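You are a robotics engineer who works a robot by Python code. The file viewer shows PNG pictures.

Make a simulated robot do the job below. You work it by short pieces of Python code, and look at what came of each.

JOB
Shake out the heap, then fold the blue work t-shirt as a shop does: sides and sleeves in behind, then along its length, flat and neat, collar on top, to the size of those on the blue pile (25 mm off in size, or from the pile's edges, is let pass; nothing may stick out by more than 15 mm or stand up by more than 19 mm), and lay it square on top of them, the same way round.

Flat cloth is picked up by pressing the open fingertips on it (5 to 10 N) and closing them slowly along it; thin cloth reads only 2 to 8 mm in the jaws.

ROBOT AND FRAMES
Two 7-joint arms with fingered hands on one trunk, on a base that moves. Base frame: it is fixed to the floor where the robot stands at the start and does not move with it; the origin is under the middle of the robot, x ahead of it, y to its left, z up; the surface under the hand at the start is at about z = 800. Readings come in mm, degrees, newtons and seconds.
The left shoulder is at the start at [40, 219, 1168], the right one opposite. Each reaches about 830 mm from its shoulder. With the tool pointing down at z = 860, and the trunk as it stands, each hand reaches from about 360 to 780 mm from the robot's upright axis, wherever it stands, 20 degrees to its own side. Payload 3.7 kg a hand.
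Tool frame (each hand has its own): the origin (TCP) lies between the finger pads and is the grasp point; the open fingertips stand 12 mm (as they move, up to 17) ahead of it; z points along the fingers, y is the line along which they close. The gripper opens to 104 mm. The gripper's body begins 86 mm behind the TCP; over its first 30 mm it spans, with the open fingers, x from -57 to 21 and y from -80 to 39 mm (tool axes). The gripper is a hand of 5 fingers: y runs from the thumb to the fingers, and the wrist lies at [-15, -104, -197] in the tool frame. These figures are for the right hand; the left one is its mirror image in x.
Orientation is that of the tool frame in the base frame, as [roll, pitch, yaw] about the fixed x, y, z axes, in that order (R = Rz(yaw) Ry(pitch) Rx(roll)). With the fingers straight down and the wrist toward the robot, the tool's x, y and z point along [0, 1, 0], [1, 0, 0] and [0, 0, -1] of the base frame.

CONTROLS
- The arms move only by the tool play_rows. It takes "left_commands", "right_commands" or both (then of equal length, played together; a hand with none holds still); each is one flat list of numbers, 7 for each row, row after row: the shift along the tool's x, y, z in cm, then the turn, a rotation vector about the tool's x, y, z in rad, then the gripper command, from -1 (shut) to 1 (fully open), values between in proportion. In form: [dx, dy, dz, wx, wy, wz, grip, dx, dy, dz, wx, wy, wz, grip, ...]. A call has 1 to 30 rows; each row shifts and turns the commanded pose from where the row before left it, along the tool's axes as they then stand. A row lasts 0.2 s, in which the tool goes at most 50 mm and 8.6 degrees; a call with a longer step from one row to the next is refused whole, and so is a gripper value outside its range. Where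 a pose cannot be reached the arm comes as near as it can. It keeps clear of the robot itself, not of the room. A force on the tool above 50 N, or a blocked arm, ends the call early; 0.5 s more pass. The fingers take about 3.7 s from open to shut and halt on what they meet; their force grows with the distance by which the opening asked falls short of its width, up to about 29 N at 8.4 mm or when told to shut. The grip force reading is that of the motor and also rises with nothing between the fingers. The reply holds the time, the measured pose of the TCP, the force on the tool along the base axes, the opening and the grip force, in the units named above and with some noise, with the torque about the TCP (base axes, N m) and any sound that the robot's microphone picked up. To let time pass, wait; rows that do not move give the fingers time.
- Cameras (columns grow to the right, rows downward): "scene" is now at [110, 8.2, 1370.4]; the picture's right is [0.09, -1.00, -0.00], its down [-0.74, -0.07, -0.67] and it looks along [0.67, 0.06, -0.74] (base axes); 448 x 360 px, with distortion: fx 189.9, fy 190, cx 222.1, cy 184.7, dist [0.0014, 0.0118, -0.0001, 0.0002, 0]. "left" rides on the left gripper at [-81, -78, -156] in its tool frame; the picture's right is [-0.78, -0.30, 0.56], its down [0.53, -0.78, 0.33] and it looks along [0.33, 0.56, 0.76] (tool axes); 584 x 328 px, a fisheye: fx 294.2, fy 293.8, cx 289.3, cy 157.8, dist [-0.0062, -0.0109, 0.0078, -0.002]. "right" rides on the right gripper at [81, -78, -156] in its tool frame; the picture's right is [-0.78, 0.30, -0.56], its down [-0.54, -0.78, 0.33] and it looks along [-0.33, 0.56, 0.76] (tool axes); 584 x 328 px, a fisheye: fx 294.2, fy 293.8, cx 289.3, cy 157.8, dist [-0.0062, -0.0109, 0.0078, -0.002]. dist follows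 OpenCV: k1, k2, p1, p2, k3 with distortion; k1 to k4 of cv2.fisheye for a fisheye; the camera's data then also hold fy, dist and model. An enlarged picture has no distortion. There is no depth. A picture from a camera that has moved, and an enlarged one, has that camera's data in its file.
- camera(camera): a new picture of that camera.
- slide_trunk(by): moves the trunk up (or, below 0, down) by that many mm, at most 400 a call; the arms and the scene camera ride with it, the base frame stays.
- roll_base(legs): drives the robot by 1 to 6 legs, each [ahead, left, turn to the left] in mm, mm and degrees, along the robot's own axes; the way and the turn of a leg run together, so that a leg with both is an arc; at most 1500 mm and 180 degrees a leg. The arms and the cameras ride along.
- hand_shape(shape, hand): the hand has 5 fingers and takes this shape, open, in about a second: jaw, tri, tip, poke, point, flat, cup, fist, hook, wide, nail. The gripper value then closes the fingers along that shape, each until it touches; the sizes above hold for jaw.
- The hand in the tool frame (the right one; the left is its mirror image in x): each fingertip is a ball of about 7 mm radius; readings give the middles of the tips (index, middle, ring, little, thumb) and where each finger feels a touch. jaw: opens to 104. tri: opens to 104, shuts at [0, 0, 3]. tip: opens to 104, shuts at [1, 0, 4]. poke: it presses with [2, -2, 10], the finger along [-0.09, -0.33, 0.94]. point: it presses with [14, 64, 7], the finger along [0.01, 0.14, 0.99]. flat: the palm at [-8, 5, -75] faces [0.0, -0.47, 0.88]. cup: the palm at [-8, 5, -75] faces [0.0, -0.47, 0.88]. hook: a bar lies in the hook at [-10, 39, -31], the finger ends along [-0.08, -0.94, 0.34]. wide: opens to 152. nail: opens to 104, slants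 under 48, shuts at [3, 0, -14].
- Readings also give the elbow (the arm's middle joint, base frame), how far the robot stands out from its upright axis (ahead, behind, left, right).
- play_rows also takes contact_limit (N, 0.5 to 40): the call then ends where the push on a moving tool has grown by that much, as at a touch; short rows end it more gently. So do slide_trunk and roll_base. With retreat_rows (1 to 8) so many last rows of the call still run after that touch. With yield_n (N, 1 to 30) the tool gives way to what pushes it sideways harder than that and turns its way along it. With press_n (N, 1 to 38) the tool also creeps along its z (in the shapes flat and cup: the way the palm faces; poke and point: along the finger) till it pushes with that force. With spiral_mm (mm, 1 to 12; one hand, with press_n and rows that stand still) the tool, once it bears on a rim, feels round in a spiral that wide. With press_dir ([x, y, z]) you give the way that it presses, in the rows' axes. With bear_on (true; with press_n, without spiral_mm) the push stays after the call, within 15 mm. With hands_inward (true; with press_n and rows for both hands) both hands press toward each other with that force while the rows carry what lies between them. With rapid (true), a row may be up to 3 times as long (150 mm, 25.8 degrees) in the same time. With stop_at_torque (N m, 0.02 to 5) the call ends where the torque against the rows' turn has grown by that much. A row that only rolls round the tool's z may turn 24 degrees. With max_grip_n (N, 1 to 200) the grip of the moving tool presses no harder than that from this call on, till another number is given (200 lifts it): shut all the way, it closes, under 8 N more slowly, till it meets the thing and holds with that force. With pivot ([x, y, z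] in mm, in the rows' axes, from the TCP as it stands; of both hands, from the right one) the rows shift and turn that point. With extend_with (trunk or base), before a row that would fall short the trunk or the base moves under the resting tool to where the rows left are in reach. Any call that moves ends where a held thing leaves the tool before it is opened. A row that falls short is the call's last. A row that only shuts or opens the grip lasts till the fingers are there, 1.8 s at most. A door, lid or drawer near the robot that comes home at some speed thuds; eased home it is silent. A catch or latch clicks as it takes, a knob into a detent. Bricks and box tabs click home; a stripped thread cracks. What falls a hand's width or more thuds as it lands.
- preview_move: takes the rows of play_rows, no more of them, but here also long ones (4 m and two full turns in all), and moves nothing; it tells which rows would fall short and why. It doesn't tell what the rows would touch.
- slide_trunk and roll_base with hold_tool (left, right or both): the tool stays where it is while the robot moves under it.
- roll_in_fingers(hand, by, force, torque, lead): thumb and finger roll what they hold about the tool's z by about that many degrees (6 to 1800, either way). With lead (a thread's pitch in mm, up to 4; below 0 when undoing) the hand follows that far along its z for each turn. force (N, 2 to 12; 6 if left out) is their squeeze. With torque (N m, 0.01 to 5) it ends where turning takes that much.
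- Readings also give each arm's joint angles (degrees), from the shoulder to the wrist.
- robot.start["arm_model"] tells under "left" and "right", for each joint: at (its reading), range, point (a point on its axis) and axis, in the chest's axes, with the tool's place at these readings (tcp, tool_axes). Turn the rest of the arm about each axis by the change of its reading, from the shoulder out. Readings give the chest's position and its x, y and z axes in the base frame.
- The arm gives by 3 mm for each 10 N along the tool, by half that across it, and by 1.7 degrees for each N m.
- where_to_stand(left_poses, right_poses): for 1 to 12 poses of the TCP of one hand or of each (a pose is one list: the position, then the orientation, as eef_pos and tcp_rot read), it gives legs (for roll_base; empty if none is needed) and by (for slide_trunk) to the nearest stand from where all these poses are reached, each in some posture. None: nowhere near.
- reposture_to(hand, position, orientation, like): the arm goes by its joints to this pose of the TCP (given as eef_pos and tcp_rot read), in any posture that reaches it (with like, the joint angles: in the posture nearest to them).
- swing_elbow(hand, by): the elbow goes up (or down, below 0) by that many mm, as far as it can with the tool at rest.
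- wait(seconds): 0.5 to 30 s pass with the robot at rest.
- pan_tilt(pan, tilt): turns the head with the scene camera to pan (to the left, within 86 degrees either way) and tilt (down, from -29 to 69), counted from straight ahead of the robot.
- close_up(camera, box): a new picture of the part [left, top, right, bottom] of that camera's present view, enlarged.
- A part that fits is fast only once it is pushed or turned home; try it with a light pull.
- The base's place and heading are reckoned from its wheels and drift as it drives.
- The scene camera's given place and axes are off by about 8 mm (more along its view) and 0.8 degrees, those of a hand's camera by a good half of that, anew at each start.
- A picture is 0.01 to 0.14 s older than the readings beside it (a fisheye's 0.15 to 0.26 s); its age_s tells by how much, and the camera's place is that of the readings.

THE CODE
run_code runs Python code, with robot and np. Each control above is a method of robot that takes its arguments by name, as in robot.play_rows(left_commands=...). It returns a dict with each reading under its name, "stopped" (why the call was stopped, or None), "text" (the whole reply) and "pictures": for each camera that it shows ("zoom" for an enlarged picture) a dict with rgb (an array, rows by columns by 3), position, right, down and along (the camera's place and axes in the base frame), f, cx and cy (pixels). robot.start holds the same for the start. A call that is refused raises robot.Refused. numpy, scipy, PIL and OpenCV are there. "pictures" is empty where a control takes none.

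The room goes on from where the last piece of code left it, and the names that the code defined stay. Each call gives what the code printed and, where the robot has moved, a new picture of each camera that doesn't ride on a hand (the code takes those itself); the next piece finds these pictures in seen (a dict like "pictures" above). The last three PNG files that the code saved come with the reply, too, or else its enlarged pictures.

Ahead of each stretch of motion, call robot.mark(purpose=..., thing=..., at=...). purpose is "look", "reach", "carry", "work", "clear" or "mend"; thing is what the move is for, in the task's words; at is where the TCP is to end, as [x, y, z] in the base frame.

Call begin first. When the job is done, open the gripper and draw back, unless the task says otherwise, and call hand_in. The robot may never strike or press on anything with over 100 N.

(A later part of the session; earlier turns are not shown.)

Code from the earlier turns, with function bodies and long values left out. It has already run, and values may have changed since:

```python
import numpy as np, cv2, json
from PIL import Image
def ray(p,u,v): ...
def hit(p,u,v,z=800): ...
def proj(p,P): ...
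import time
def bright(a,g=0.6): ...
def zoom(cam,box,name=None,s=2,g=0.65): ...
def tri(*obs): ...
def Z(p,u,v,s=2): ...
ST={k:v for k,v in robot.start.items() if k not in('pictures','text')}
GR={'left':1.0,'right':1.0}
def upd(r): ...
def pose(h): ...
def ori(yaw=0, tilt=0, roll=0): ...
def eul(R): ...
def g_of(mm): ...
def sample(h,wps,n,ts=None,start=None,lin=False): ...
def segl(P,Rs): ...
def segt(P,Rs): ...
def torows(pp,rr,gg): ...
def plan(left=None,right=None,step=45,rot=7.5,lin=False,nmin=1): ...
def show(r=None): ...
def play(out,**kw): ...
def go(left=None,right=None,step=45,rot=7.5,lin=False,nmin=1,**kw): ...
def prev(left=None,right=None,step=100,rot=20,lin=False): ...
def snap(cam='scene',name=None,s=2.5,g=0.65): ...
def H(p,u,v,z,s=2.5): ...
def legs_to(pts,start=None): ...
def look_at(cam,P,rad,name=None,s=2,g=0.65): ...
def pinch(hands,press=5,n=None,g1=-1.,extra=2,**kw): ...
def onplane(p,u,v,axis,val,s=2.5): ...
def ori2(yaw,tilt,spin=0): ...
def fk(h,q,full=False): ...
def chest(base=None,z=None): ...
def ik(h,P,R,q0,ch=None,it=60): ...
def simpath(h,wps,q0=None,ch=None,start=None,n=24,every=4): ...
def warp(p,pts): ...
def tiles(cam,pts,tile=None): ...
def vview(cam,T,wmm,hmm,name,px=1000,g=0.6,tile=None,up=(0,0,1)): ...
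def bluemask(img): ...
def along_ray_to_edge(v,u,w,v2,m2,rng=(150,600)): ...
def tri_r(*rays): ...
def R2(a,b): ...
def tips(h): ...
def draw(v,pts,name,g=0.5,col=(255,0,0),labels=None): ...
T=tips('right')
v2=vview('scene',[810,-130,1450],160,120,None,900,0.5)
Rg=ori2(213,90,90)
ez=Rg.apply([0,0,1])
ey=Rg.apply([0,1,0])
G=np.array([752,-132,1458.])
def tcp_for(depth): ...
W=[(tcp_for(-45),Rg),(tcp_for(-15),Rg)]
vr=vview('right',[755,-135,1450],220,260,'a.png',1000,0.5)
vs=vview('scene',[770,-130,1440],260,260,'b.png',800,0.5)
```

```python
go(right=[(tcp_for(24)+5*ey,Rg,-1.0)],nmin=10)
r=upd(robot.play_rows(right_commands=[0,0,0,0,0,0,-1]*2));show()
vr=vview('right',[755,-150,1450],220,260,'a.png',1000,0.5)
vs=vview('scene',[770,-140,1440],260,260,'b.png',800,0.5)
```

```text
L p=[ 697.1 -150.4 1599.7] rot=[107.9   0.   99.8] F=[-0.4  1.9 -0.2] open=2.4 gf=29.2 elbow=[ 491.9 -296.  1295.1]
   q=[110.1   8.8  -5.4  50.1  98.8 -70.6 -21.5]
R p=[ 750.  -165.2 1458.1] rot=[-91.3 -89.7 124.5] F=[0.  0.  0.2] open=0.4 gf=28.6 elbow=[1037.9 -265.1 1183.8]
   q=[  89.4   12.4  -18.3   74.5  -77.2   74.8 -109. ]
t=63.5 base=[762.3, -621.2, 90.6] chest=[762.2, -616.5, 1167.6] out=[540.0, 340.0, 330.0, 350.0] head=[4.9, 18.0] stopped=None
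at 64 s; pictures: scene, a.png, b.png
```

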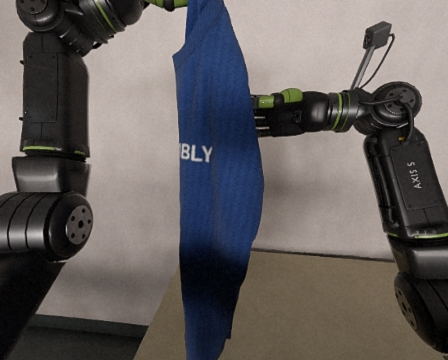

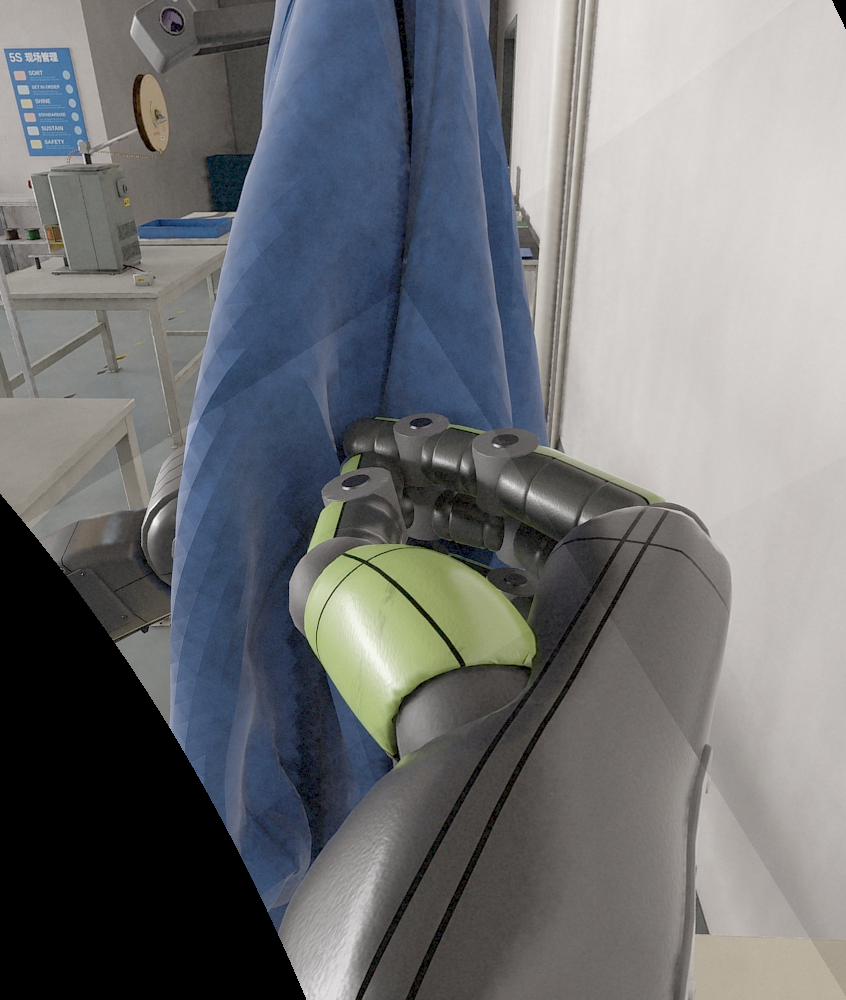

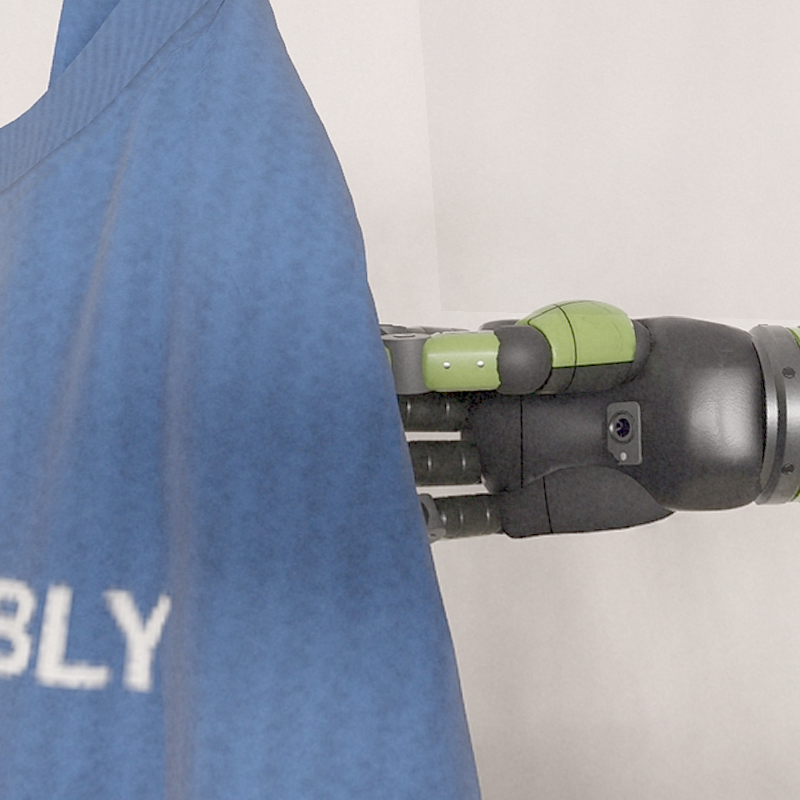

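```python
robot.mark(purpose='mend',thing='shoulder of the blue work t-shirt: missed pinch',at=[815,-135,1458])
go(right=[([815,-150,1458],ori2(200,90,90),g_of(75))],nmin=8);time.sleep(2.5);show()
vA=vview('right',[750,-145,1470],200,240,'a.png',1000,0.5)
vs=vview('scene',[770,-140,1440],260,260,'b.png',800,0.5)
```

```text
L p=[ 697.8 -150.3 1599.6] rot=[107.9   0.   99.8] F=[-0.4  2.  -0.2] open=2.4 gf=28.9 elbow=[ 491.9 -296.  1295.1]
   q=[110.1   8.8  -5.4  50.1  98.8 -70.6 -21.5]
R p=[ 815.9 -149.9 1457.5] rot=[ 72.1 -89.7 -52.1] F=[-0.5  0.1  0.3] open=77.4 gf=0.0 elbow=[1094.9 -279.9 1172. ]
   q=[  87.1   23.   -17.1   83.4  -82.4   72.6 -101.6]
t=65.8 base=[762.3, -621.2, 90.6] chest=[762.6, -616.5, 1167.6] out=[550.0, 340.0, 330.0, 410.0] head=[4.9, 18.0] stopped=None
at 66 s; pictures: scene, a.png, b.png
```

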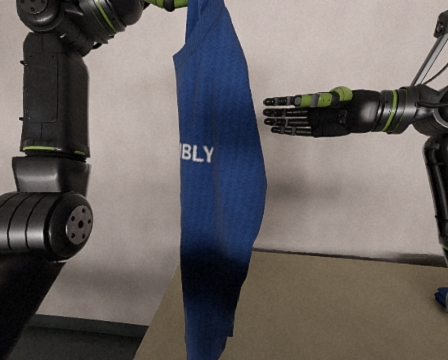

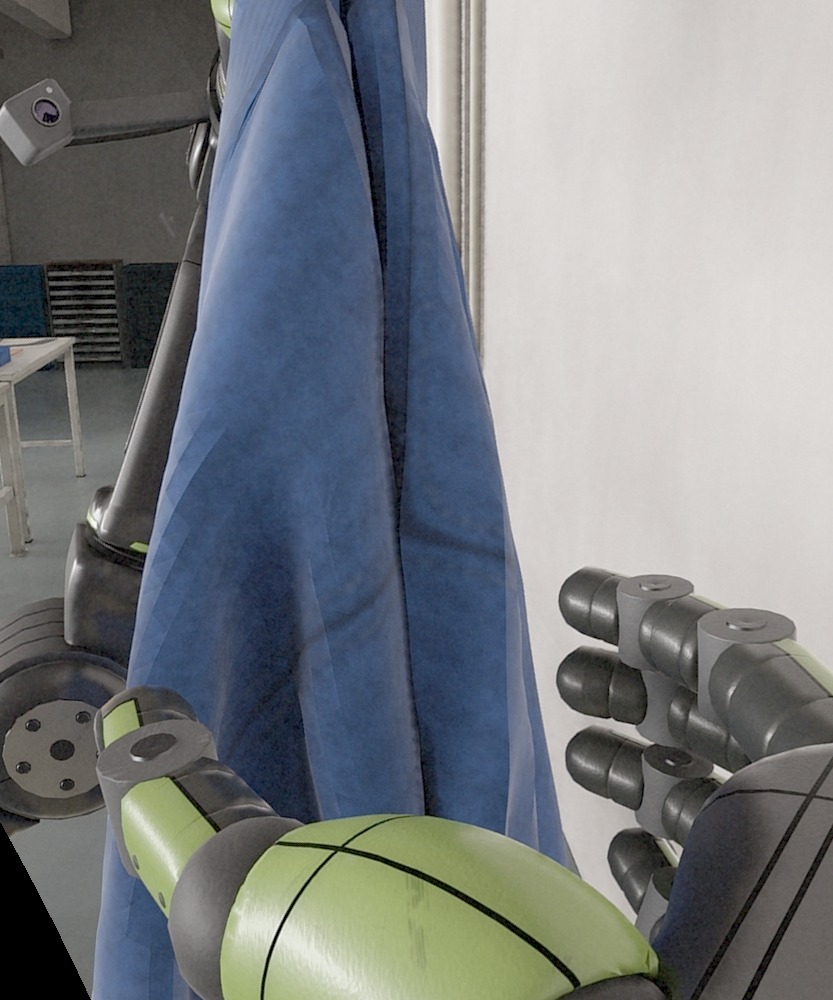

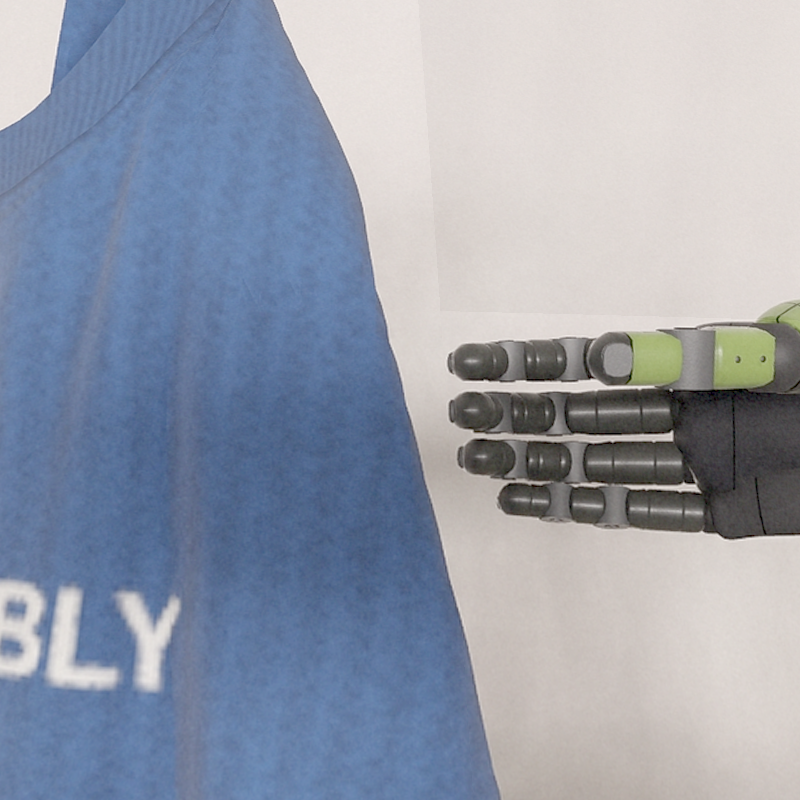

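```python
go(right=[([815,-177,1452],ori2(200,90,90),g_of(75))],step=15);show()
vB=vview('right',[750,-145,1470],200,240,None,1000,0.5)
def sweep(vA,vB,dmin,dmax,n=60,win=25):
    h,w=vA['rgb'].shape[:2];U,V=np.meshgrid(np.arange(w),np.arange(h))
    D=vA['along']+((U-vA['cx'])/vA['f'])[...,None]*vA['right']+((V-vA['cy'])/vA['f'])[...,None]*vA['down']
    def hp(im):
        g=np.log(im.astype(np.float32).sum(-1)+10);g=cv2.GaussianBlur(g,(0,0),1.5);return g-cv2.GaussianBlur(g,(0,0),8)
    a=hp(vA['rgb']);b=hp(vB['rgb']);bl=lambda x:cv2.GaussianBlur(x,(0,0),win/2)
    best=np.full((h,w),-9.);bd=np.zeros((h,w));aa=bl(a*a)
    for d in np.linspace(dmin,dmax,n):
        uv=proj(vB,(vA['position']+d*D).reshape(-1,3)).reshape(h,w,2).astype(np.float32)
        bb=cv2.remap(b,uv[...,0],uv[...,1],cv2.INTER_LINEAR)
        c=bl(a*bb)/np.sqrt(aa*bl(bb*bb)+1e-12);m=c>best;best[m]=c[m];bd[m]=d
    return vA['position']+bd[...,None]*D,best
P3,sc=sweep(vA,vB,200,320,61)
for row in(350,480,560,620,700):
    print(row,[ (u,*P3[row,u].round().astype(int).tolist(),round(float(sc[row,u]),1)) for u in range(170,520,30)])
im=bright(vA['rgb'],.5);m=bluemask(vA['rgb'])>0
col=cv2.applyColorMap(np.clip((P3[...,0]-710)/70*255,0,255).astype(np.uint8),cv2.COLORMAP_JET)[...,::-1].copy();col[~m|(sc<.4)]=0
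Image.fromarray(np.hstack([col[:,80:620],bright(vB['rgb'],.5)[:,80:700]])).save('a.png')
```

```text
L p=[ 698.  -150.6 1599.7] rot=[107.9   0.   99.7] F=[-0.5  1.9 -0.3] open=2.4 gf=29.2 elbow=[ 491.9 -296.  1295.1]
   q=[110.1   8.8  -5.4  50.1  98.8 -70.6 -21.5]
R p=[ 814.5 -178.1 1452.6] rot=[-43.5 -89.7  63.5] F=[-0.2  0.3  0.5] open=77.5 gf=0.1 elbow=[1105.9 -284.9 1162.9]
   q=[ 85.3  25.1 -16.7  90.8 -82.6  71.8 -95.7]
t=67.2 base=[762.3, -621.2, 90.6] chest=[762.7, -616.8, 1167.6] out=[520.0, 340.0, 330.0, 420.0] head=[4.9, 18.0] stopped=None
350 [(170, 776, -197, 1510, 0.7), (200, 700, -199, 1500, 0.8), (230, 696, -191, 1499, 0.7), (260, 746, -181, 1506, 0.6), (290, 745, -174, 1506, 0.6), (320, 747, -167, 1506, 0.5), (350, 730, -159, 1503, 0.8), (380, 729, -152, 1503, 0.9), (410, 736, -145, 1504, 0.7), (440, 738, -138, 1504, 0.5), (470, 701, -125, 1499, 0.6), (500, 704, -117, 1499, 0.7)]
480 [(170, 718, -207, 1468, 0.9), (200, 751, -196, 1477, 0.8), (230, 749, -189, 1476, 0.7), (260, 748, -182, 1476, 0.7), (290, 749, -175, 1476, 0.8), (320, 752, -168, 1476, 0.7), (350, 747, -161, 1474, 0.8), (380, 742, -153, 1473, 0.9), (410, 742, -146, 1473, 0.9), (440, 745, -139, 1473, 0.7), (470, 736, -130, 1471, 0.9), (500, 735, -122, 1470, 1.0)]
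560 [(170, 730, -207, 1450, 0.6), (200, 756, -196, 1459, 0.8), (230, 751, -190, 1457, 0.6), (260, 750, -183, 1456, 0.5), (290, 750, -176, 1456, 0.8), (320, 757, -168, 1458, 0.8), (350, 756, -161, 1457, 0.7), (380, 747, -154, 1454, 1.0), (410, 748, -146, 1454, 1.0), (440, 756, -140, 1457, 0.8), (470, 757, -133, 1457, 0.8), (500, 748, -124, 1453, 0.6)]
620 [(170, 744, -206, 1439, 0.6), (200, 760, -197, 1445, 0.7), (230, 753, -190, 1442, 0.5), (260, 746, -184, 1439, 0.6), (290, 751, -176, 1441, 0.9), (320, 755, -169, 1442, 0.9), (350, 752, -162, 1441, 0.9), (380, 749, -154, 1439, 0.9), (410, 750, -147, 1439, 1.0), (440, 749, -139, 1438, 0.2), (470, 757, -133, 1441, 0.2), (500, 752, -124, 1439, 0.4)]
700 [(170, 732, -209, 1412, 0.3), (200, 752, -199, 1421, 0.3), (230, 751, -192, 1420, 0.8), (260, 742, -185, 1415, 0.7), (290, 750, -177, 1419, 0.7), (320, 753, -169, 1420, 0.8), (350, 766, -162, 1426, 0.6), (380, 753, -154, 1419, 0.9), (410, 753, -147, 1419, 0.9), (440, 752, -139, 1418, 0.4), (470, 737, -129, 1410, 0.3), (500, 733, -120, 1407, 0.3)]
at 67 s; pictures: scene, a.png
```

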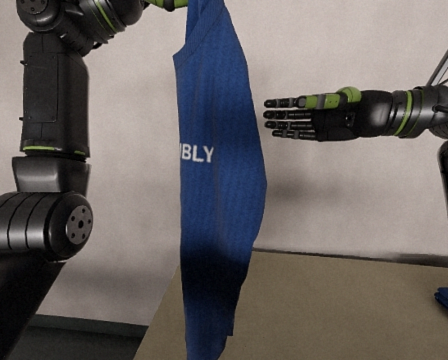

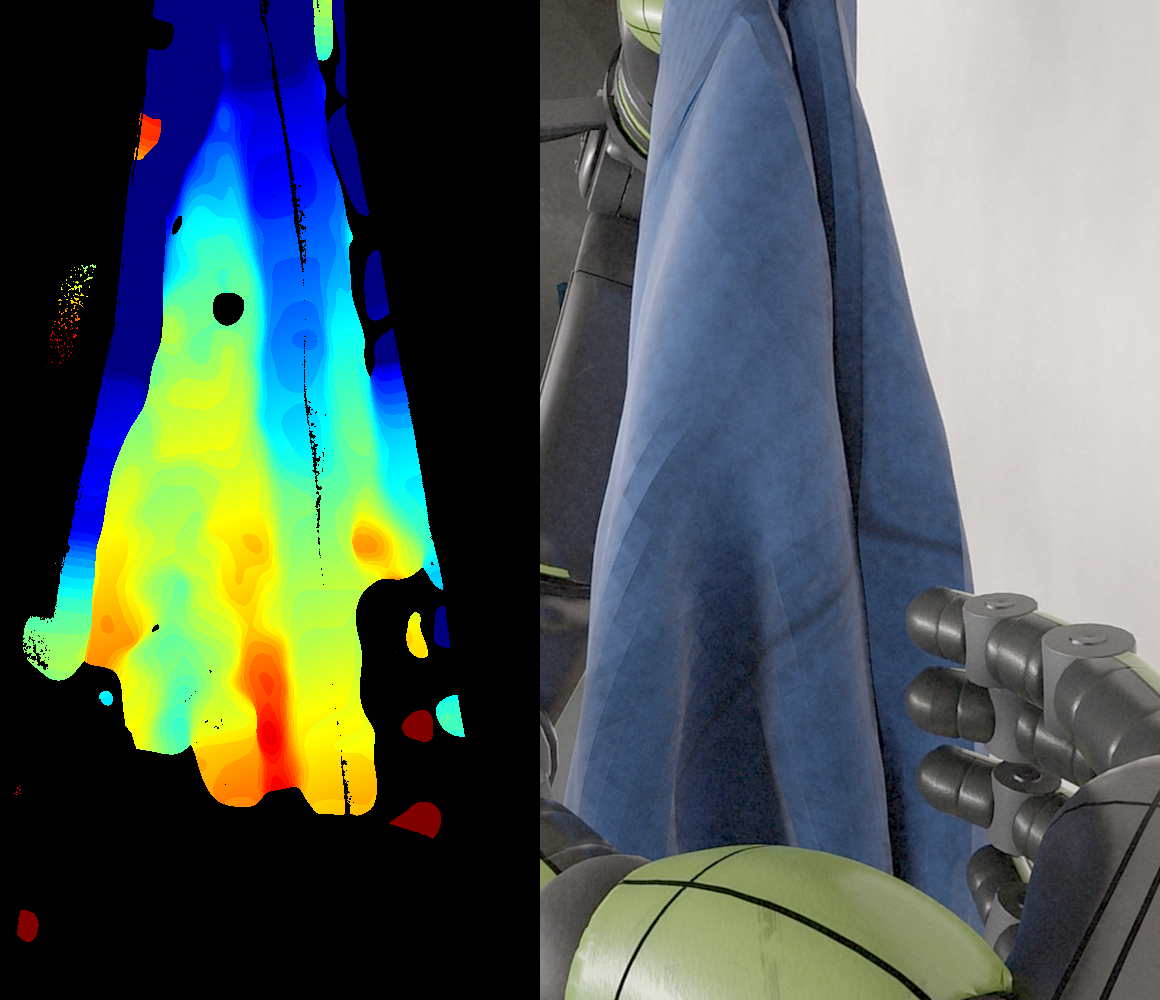

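```python
robot.mark(purpose='reach',thing='shoulder of the blue work t-shirt',at=[730,-113,1462])
Rg=ori2(177,90,90)
go(right=[([792,-117,1462],Rg,g_of(38)),([765,-114,1462],Rg,g_of(38)),([733,-113,1462],Rg,g_of(38))],step=20,rot=5);show()
vr=vview('right',[740,-120,1460],200,240,'a.png',1000,0.5)
vs=vview('scene',[770,-140,1440],260,260,'b.png',800,0.5)
```

```text
L p=[ 697.1 -150.2 1599.2] rot=[107.9   0.   99.8] F=[-0.7  1.7 -0.2] open=2.4 gf=29.2 elbow=[ 491.1 -296.  1294. ]
   q=[109.8   8.9  -5.4  50.5  98.8 -70.5 -21.4]
R p=[ 732.4 -111.8 1462.3] rot=[ 135.5  -89.8 -138.6] F=[0.  0.  0.5] open=36.2 gf=0.0 elbow=[1068.  -273.1 1197. ]
   q=[  92.    18.7  -31.4   93.2 -116.7   63.8  -72.6]
t=70.4 base=[762.3, -621.2, 90.6] chest=[762.2, -616.7, 1168.7] out=[570.0, 340.0, 330.0, 380.0] head=[4.9, 18.0] stopped=None
at 72 s; pictures: scene, a.png, b.png
```

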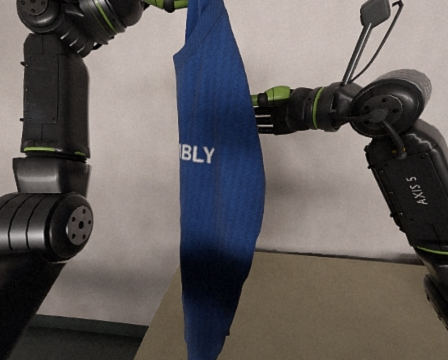

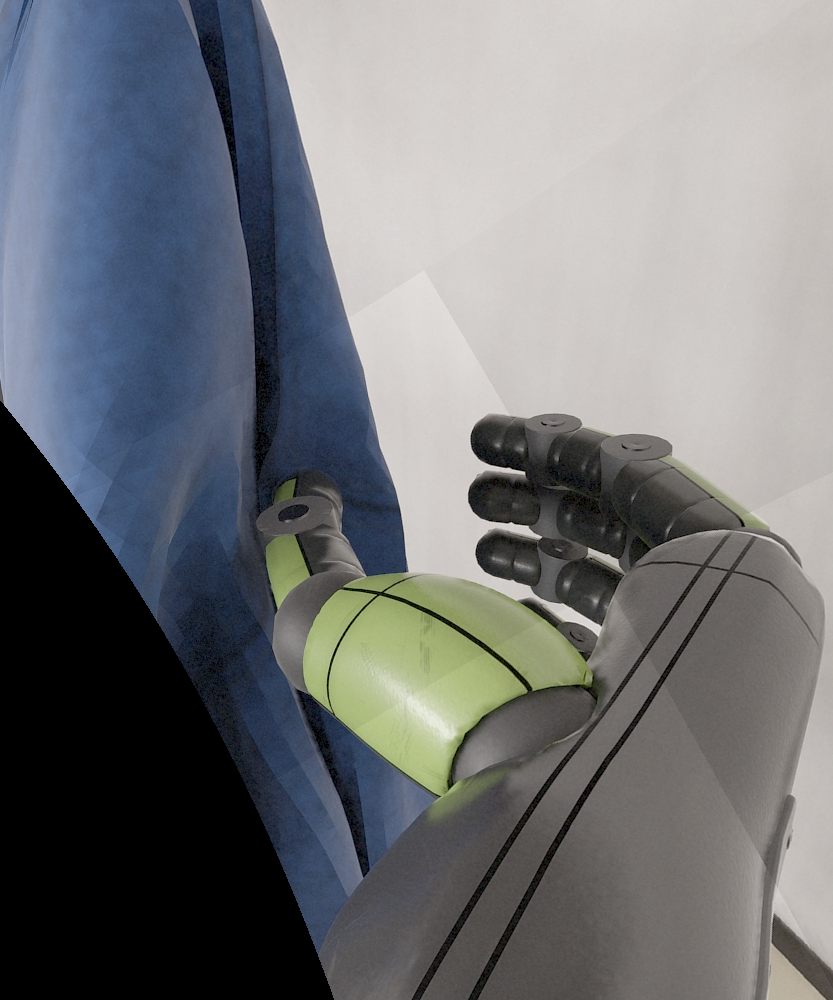

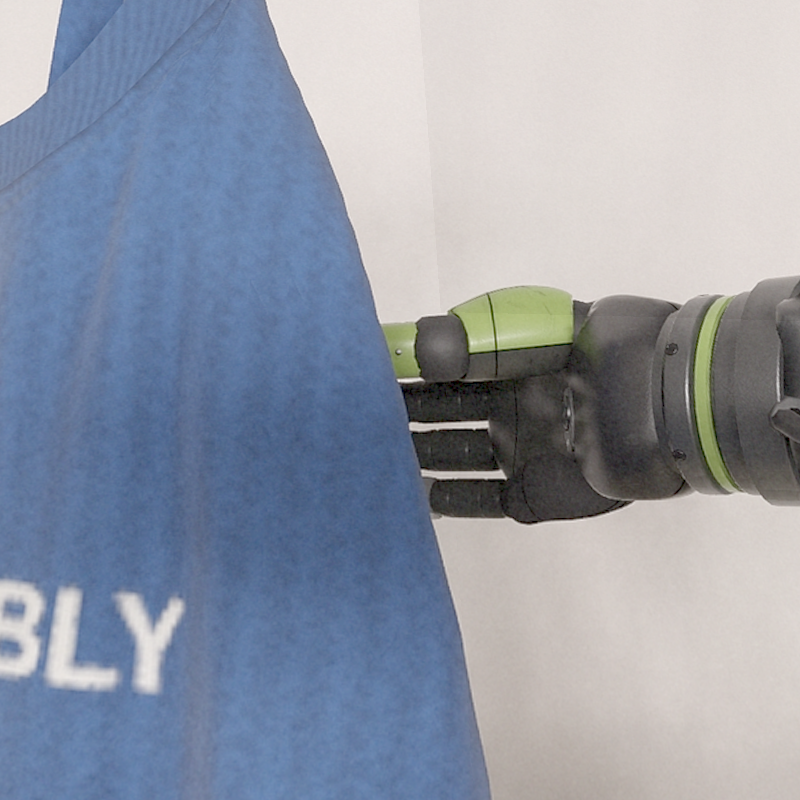

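```python
Rg=ori2(220,90,90);ez=Rg.apply([0,0,1]);ey=Rg.apply([0,1,0])
Tt=np.array([735,-139,1462.])
Rm=ori2(198,90,90)
W=[(Tt+29*Rm.apply([0,1,0])-3*Rm.apply([0,0,1]),Rm,g_of(44)),(Tt+29*ey-3*ez,Rg,g_of(44))]
simpath('right',W,every=12);prev(right=W)
go(right=W,rot=6);show()
vr=vview('right',[735,-120,1460],200,240,'a.png',1000,0.5)
```

```text
r 12 [ 729. -110. 1462.] q [  91.   13.  -24.   74.  -90.   65. -104.] err 0 0 elb [1039. -265. 1194.]
r 24 [ 719. -115. 1462.] q [  99.    3.  -18.   44.  -73.   81. -130.] err 0 0 elb [ 987. -266. 1236.]
3 rows: every row is in reach
right fingertips at the last pose, as now bent (base frame): [[699.0, -98.0, 1468.0], [699.0, -98.0, 1451.0], [702.0, -96.0, 1435.0], [710.0, -85.0, 1419.0], [734.0, -138.0, 1462.0]]
L p=[ 697.1 -150.4 1599.3] rot=[107.9   0.   99.7] F=[-0.8  2.2 -0.6] open=2.4 gf=28.7 elbow=[ 492.  -295.8 1295.1]
   q=[110.1   8.8  -5.4  50.2  98.8 -70.6 -21.4]
R p=[ 719.2 -115.  1462.1] rot=[ -7.5 -89.9  47.5] F=[-0.2 -0.1  0.3] open=42.1 gf=0.1 elbow=[ 994.9 -267.1 1236. ]
   q=[  98.9    4.6  -21.6   45.4  -69.5   79.4 -129. ]
t=74.0 base=[762.3, -621.2, 90.6] chest=[762.1, -616.4, 1167.4] out=[600.0, 340.0, 330.0, 300.0] head=[4.9, 18.0] stopped=None
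at 75 s; pictures: scene, a.png
```

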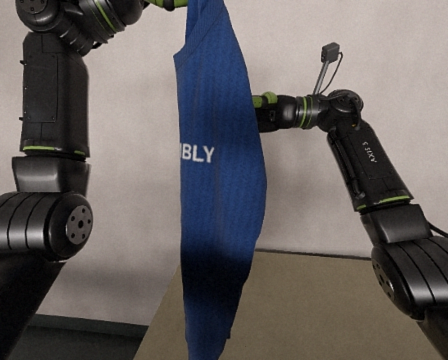

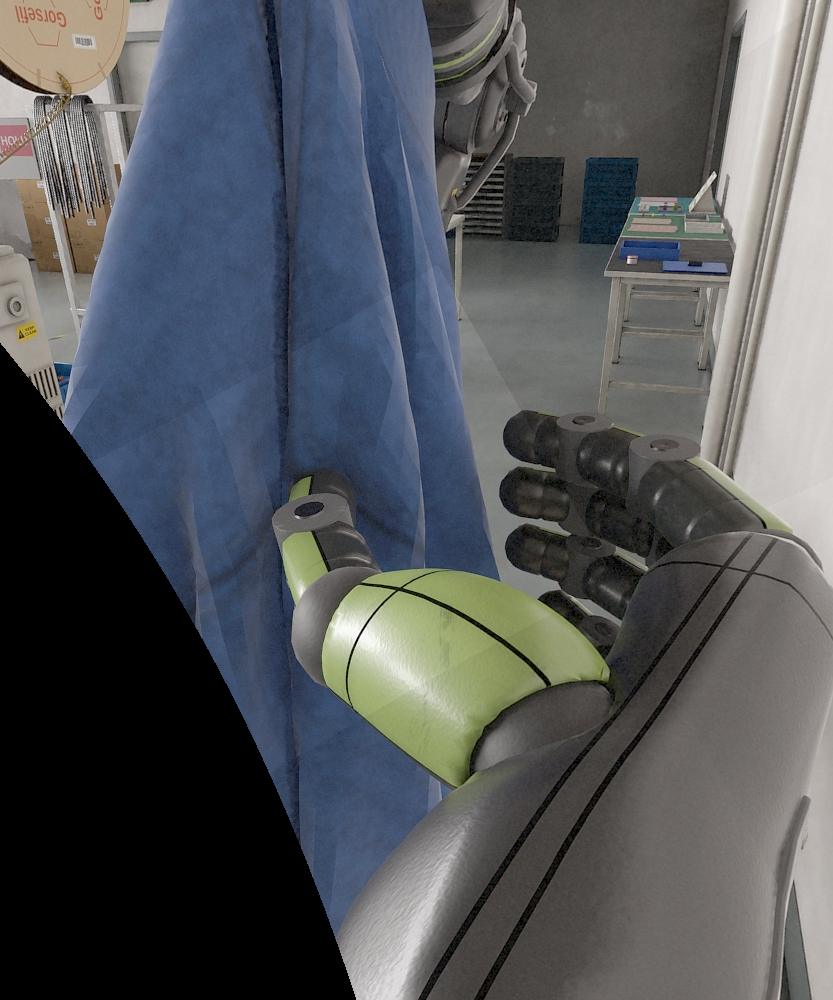

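```python
p,_=pose('right')
go(right=[(p-10*ey+6*ez,Rg,-1.0)],nmin=9)
r=upd(robot.play_rows(right_commands=[0,0,0,0,0,0,-1]*2));show()
vr=vview('right',[735,-120,1460],200,240,'a.png',1000,0.5)
```

```text
L p=[ 696.9 -150.2 1599.2] rot=[107.9   0.   99.8] F=[-0.7  2.1 -0.5] open=2.4 gf=29.1 elbow=[ 492.  -295.8 1295.1]
   q=[110.1   8.8  -5.4  50.1  98.8 -70.6 -21.5]
R p=[ 720.3 -126.3 1462.2] rot=[ -4.8 -89.9  44.5] F=[-0.5  0.1  0.4] open=1.9 gf=28.7 elbow=[1001. -265. 1226.]
   q=[  97.1    5.8  -21.8   51.   -69.7   78.2 -125.6]
t=77.9 base=[762.3, -621.2, 90.6] chest=[762.0, -616.3, 1167.4] out=[590.0, 340.0, 330.0, 310.0] head=[4.9, 18.0] stopped=None
at 78 s; pictures: scene, a.png
```

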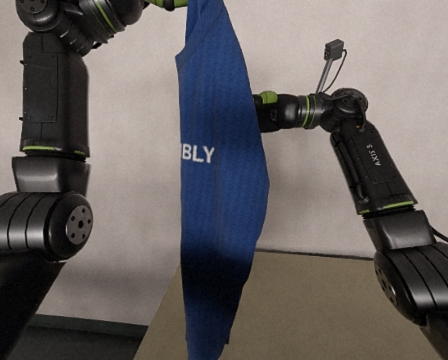

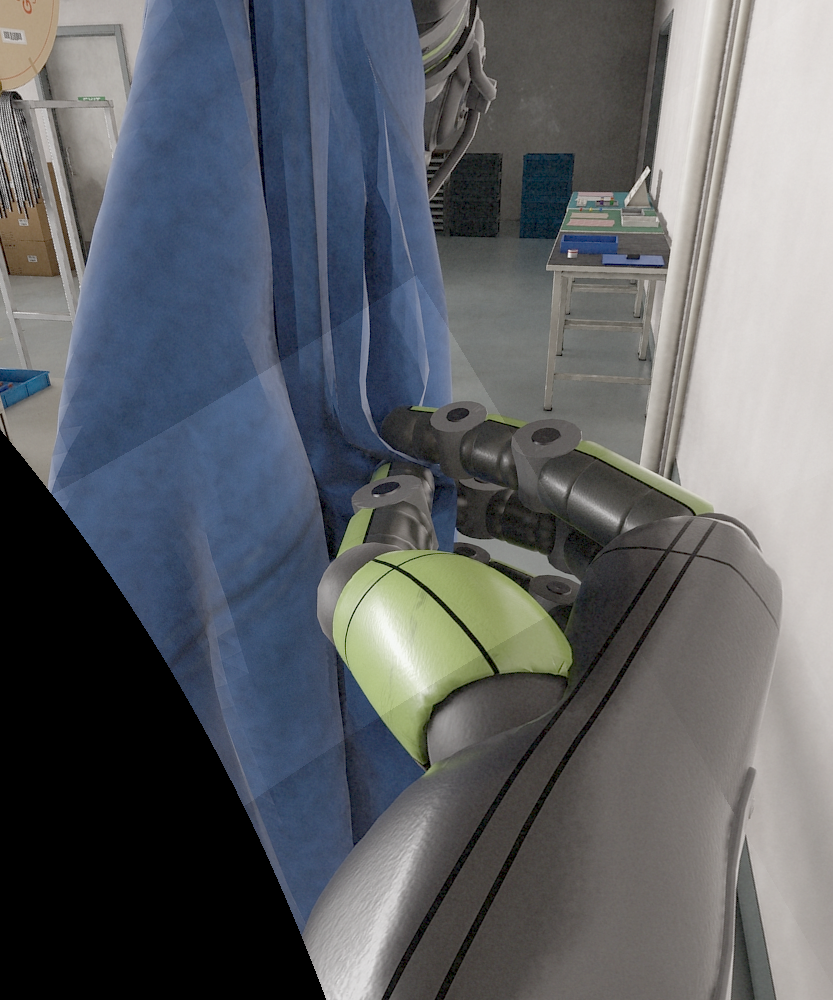

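```python
robot.mark(purpose='work',thing='blue work t-shirt: open it out',at=[872,-130,1580])
W=[([790,-105,1490],ori2(175,85,65)),([872,-130,1580],ori2(125,72,15))]
simpath('right',W,every=6);prev(right=W)
go(right=W,step=30,rot=7);time.sleep(2);show()
upd(robot.pan_tilt(pan=0,tilt=12))
p1=snap('scene','a.png',2.5,0.6)
```

```text
r 6 [ 760. -109. 1474.] q [  92.   18.  -25.   74.  -87.   61. -117.] err 0 0 elb [1063. -271. 1198.]
r 12 [ 799. -105. 1496.] q [  93.   27.  -30.   90. -110.   53. -106.] err 0 0 elb [1110. -288. 1202.]
r 18 [ 836. -112. 1531.] q [ 103.   31.  -35.   91. -120.   58. -117.] err 0 0 elb [1131. -308. 1248.]
r 24 [ 872. -130. 1580.] q [ 114.   34.  -41.   92. -129.   61. -130.] err 0 0 elb [1142. -332. 1292.]
6 rows: every row is in reach
right fingertips at the last pose, as now bent (base frame): [[864.0, -128.0, 1588.0], [880.0, -117.0, 1587.0], [895.0, -115.0, 1576.0], [915.0, -117.0, 1578.0], [876.0, -129.0, 1583.0]]
L p=[ 700.6 -150.8 1599. ] rot=[107.9   0.   99.7] F=[ 4.   3.1 -0.4] open=2.3 gf=28.3 elbow=[ 493.1 -296.  1294.1]
   q=[110.    8.6  -5.5  50.1  98.8 -70.4 -21.7]
R p=[ 871.5 -130.6 1579.4] rot=[ 108.6  -14.1 -149.5] F=[-4.7 -0.5  0.3] open=1.8 gf=28.9 elbow=[1142. -333. 1293.]
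   q=[ 114.    33.5  -40.7   91.9 -129.1   61.5 -129.7]
t=82.0 base=[762.3, -621.2, 90.6] chest=[762.8, -617.4, 1167.6] out=[520.0, 340.0, 320.0, 460.0] head=[4.9, 18.0] stopped=None
at 86 s; pictures: scene, a.png
```

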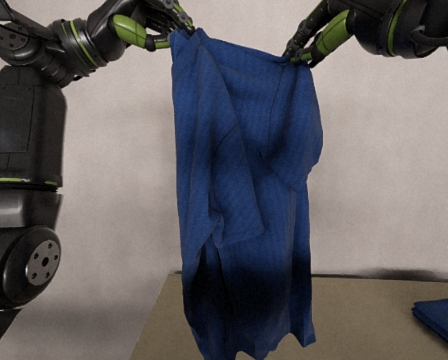

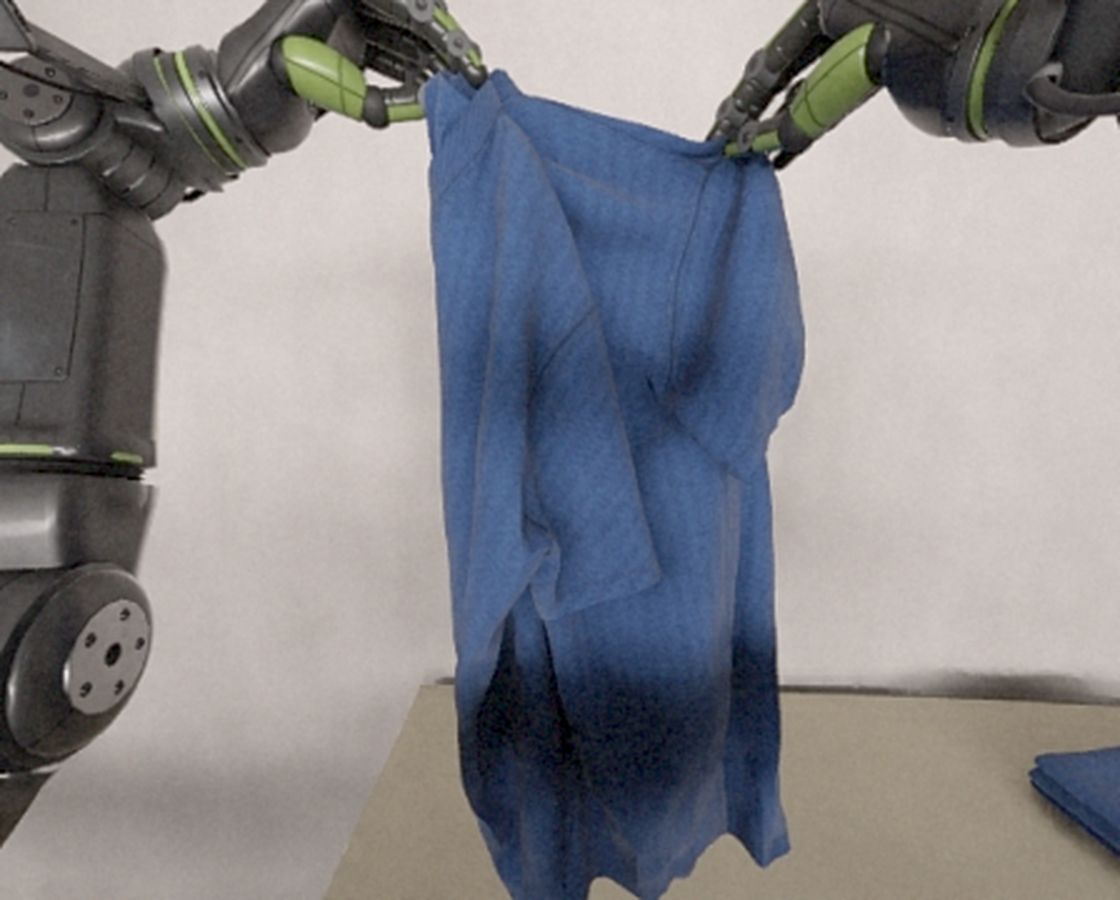

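```python
robot.mark(purpose='reach',thing='other shoulder of the blue work t-shirt',at=[760,-130,1220])
WL=[([735,-150,1530],ori(12,60),-1),([748,-145,1500],ori(14,55),-1)]
WR=[([860,-125,1605],ori2(122,72,15)),([850,-120,1615],ori2(120,72,15))]
prev(left=WL,right=WR)
go(left=WL,right=WR,step=25);
r=upd(robot.play_rows(left_commands=[0,0,0,0,0,0,g_of(60)]));GR['left']=g_of(60)
WL=[([690,-165,1500],ori(14,55)),([650,-170,1400],ori2(15,70,-40)),([650,-160,1250],ori2(15,90,-90))]
simpath('left',WL,every=6)
go(left=WL[:1],step=30);time.sleep(1);show()
p1=snap('scene','a.png',2.5,0.6)
```

```text
2 rows: every row is in reach
left fingertips at the last pose, as now bent (base frame): [[756.0, -147.0, 1508.0], [753.0, -130.0, 1508.0], [741.0, -119.0, 1503.0], [728.0, -105.0, 1512.0], [744.0, -139.0, 1502.0]]
right fingertips at the last pose, as now bent (base frame): [[844.0, -116.0, 1623.0], [860.0, -106.0, 1622.0], [875.0, -107.0, 1611.0], [894.0, -110.0, 1613.0], [855.0, -118.0, 1619.0]]
l 6 [ 665. -168. 1476.] q [ 91.  21.  -9.  85.  91. -75.  10.] err 0 0 elb [ 426. -289. 1194.]
l 12 [ 650. -170. 1399.] q [ 72.  29.  -6. 110.  76. -67.  45.] err 0 0 elb [ 389. -315. 1099.]
l 18 [ 650. -167. 1328.] q [ 56.  28.  -3. 124.  64. -68.  74.] err 0 0 elb [ 391. -343. 1027.]
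l 24 [ 650. -160. 1250.] q [ 40.  24.  -0. 132.  54. -72.  96.] err 0 0 elb [ 413. -382.  960.]
L p=[ 690.  -166.  1500.9] rot=[125.    0.1 104.2] F=[-0.3  1.8  0.7] open=59.5 gf=0.0 elbow=[ 457.1 -288.1 1247. ]
   q=[101.3  15.4 -10.7  69.1  95.5 -81.2 -10.6]
R p=[ 851.  -120.  1615.6] rot=[ 108.4  -14.  -154.7] F=[ 0.1  0.  -1.1] open=1.8 gf=28.7 elbow=[1106.1 -333.2 1329. ]
   q=[ 120.9   26.5  -44.7   82.9 -135.2   64.  -128.7]
t=91.1 base=[762.3, -621.2, 90.6] chest=[762.5, -617.2, 1167.6] out=[530.0, 340.0, 360.0, 430.0] head=[0.0, 11.9] stopped=None
at 93 s; pictures: scene, a.png
```

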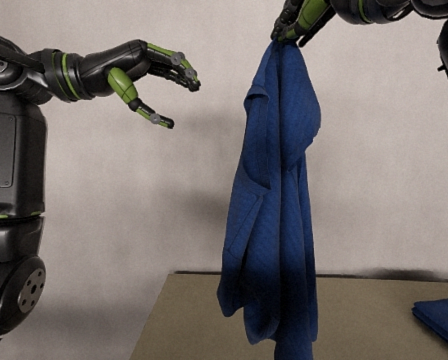

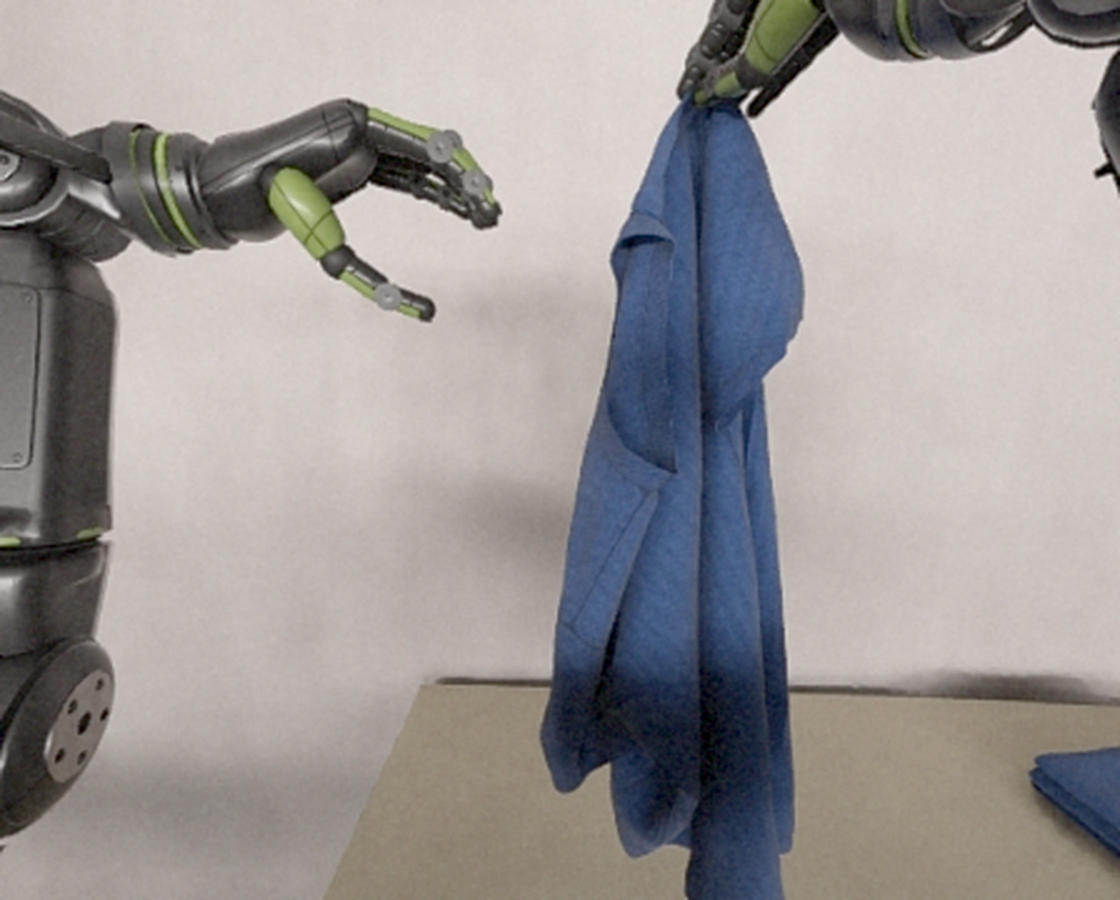

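```python
print(onplane(p1,565,625,1,-150),onplane(p1,660,485,1,-150))
WL=[([670,-175,1380],ori2(15,70,-45)),([680,-170,1270],ori2(15,85,-90),g_of(50))]
prev(left=WL)
go(left=WL);time.sleep(1.5);show()
vl=vview('left',[790,-140,1260],260,340,'a.png',1000,0.5)
vs=vview('scene',[790,-140,1260],260,340,'b.png',1000,0.5)
```

```text
[ 762.9 -150.  1225.3] [ 833.1 -150.  1340.7]
5 rows: every row is in reach
left fingertips at the last pose, as now bent (base frame): [[675.0, -132.0, 1275.0], [673.0, -132.0, 1258.0], [668.0, -134.0, 1242.0], [655.0, -134.0, 1229.0], [693.0, -205.0, 1269.0]]
L p=[ 679.3 -169.4 1269.7] rot=[ 178.7   85.3 -166.5] F=[-0.9  2.6  1.5] open=50.9 gf=0.1 elbow=[ 409.  -349.   998.9]
   q=[ 50.6  24.8  -8.1 132.8  51.4 -78.8 103.9]
R p=[ 850.7 -120.  1615.5] rot=[ 108.4  -14.  -154.7] F=[ 0.3 -0.1 -1. ] open=1.8 gf=29.2 elbow=[1106.1 -333.2 1329. ]
   q=[ 121.    26.4  -44.7   82.7 -135.1   63.9 -128.8]
t=97.4 base=[762.3, -621.2, 90.6] chest=[762.4, -617.6, 1166.9] out=[530.0, 340.0, 420.0, 430.0] head=[0.0, 11.9] stopped=None
at 97 s; pictures: scene, a.png, b.png
```

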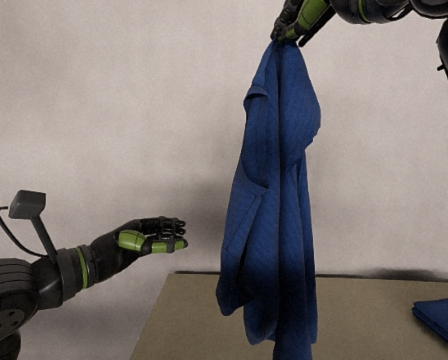

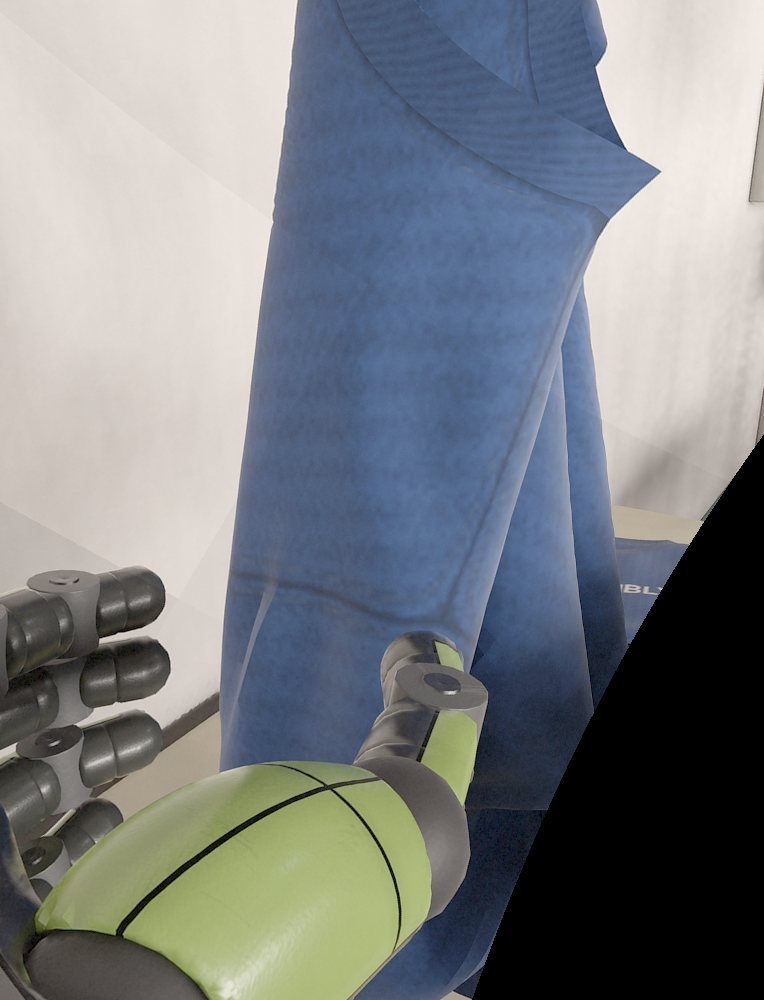

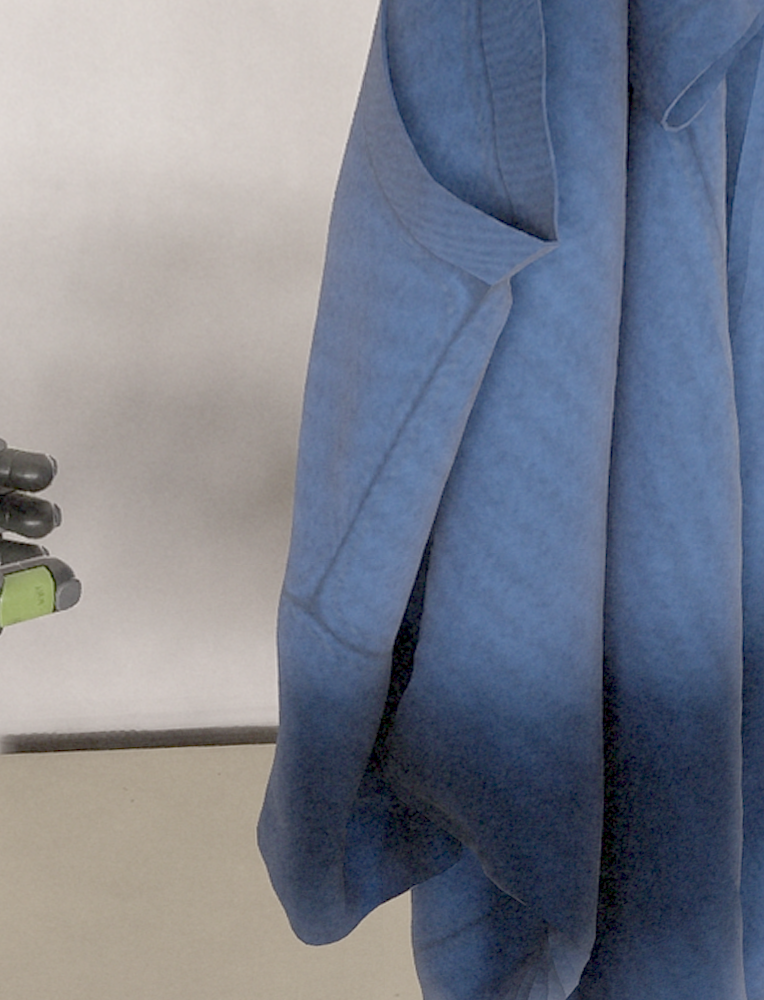

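```python
print('junction',tri((vl,447,618),(vs,313,602)))
print('neck tip',tri((vl,660,172),(vs,557,242)))
print('neck seam',tri((vl,598,218),(vs,495,287)))
print('collar',tri((vl,540,100),(vs,510,222)))
print(vl['position'],vs['position'])
J=tri((vl,447,618),(vs,313,602))[0]
for n,(v,u,w) in dict(lsil=(vl,230,577),rsil=(vl,478,622),s_l=(vs,281,595),s_r=(vs,392,655)).items():
    o,d=ray(v,u,w);t=(J[2]-o[2])/d[2];print(n,o+d*t,o+d*t*1.1,o+d*t*.9)
T=tips('left');print(T,proj(vl,T),proj(vs,T))
```

```text
junction (array([ 764.3, -177.7, 1240.2]), [2.8, 2.8])
neck tip (array([ 827.5, -212.2, 1364. ]), [0.2, 0.2])
neck seam (array([ 814.7, -199.2, 1350.5]), [1.2, 1.2])
collar (array([ 819.2, -180.4, 1373.3]), [11.2, 11.2])
[ 555.2 -282.7 1363.2] [ 760.6 -493.7 1430.2]
lsil [ 747.9 -107.4 1240.2] [ 767.1  -89.9 1227.9] [ 728.6 -124.9 1252.5]
rsil [ 762.4 -189.9 1240.2] [ 783.1 -180.6 1227.9] [ 741.6 -199.1 1252.5]
s_l [ 754.9 -167.2 1240.2] [ 754.3 -134.5 1221.2] [ 755.5 -199.8 1259.2]
s_r [ 787.6 -205.2 1240.2] [ 790.3 -176.3 1221.2] [ 784.9 -234.  1259.2]
[[ 675.5 -137.5 1275.3]
 [ 674.1 -138.4 1258.7]
 [ 669.  -137.5 1241.3]
 [ 655.5 -139.8 1229. ]
 [ 690.9 -200.2 1269.3]] [[113.1 585.6]
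 [118.9 652.8]
 [107.7 725.5]
 [ 75.  804.4]
 [381.7 652.4]] [[ 34.4 467.2]
 [ 36.1 513.9]
 [ 27.8 559. ]
 [ -8.9 595.3]
 [ 51.2 574.5]]
at 97 s; pictures: none, as the robot has not moved
```

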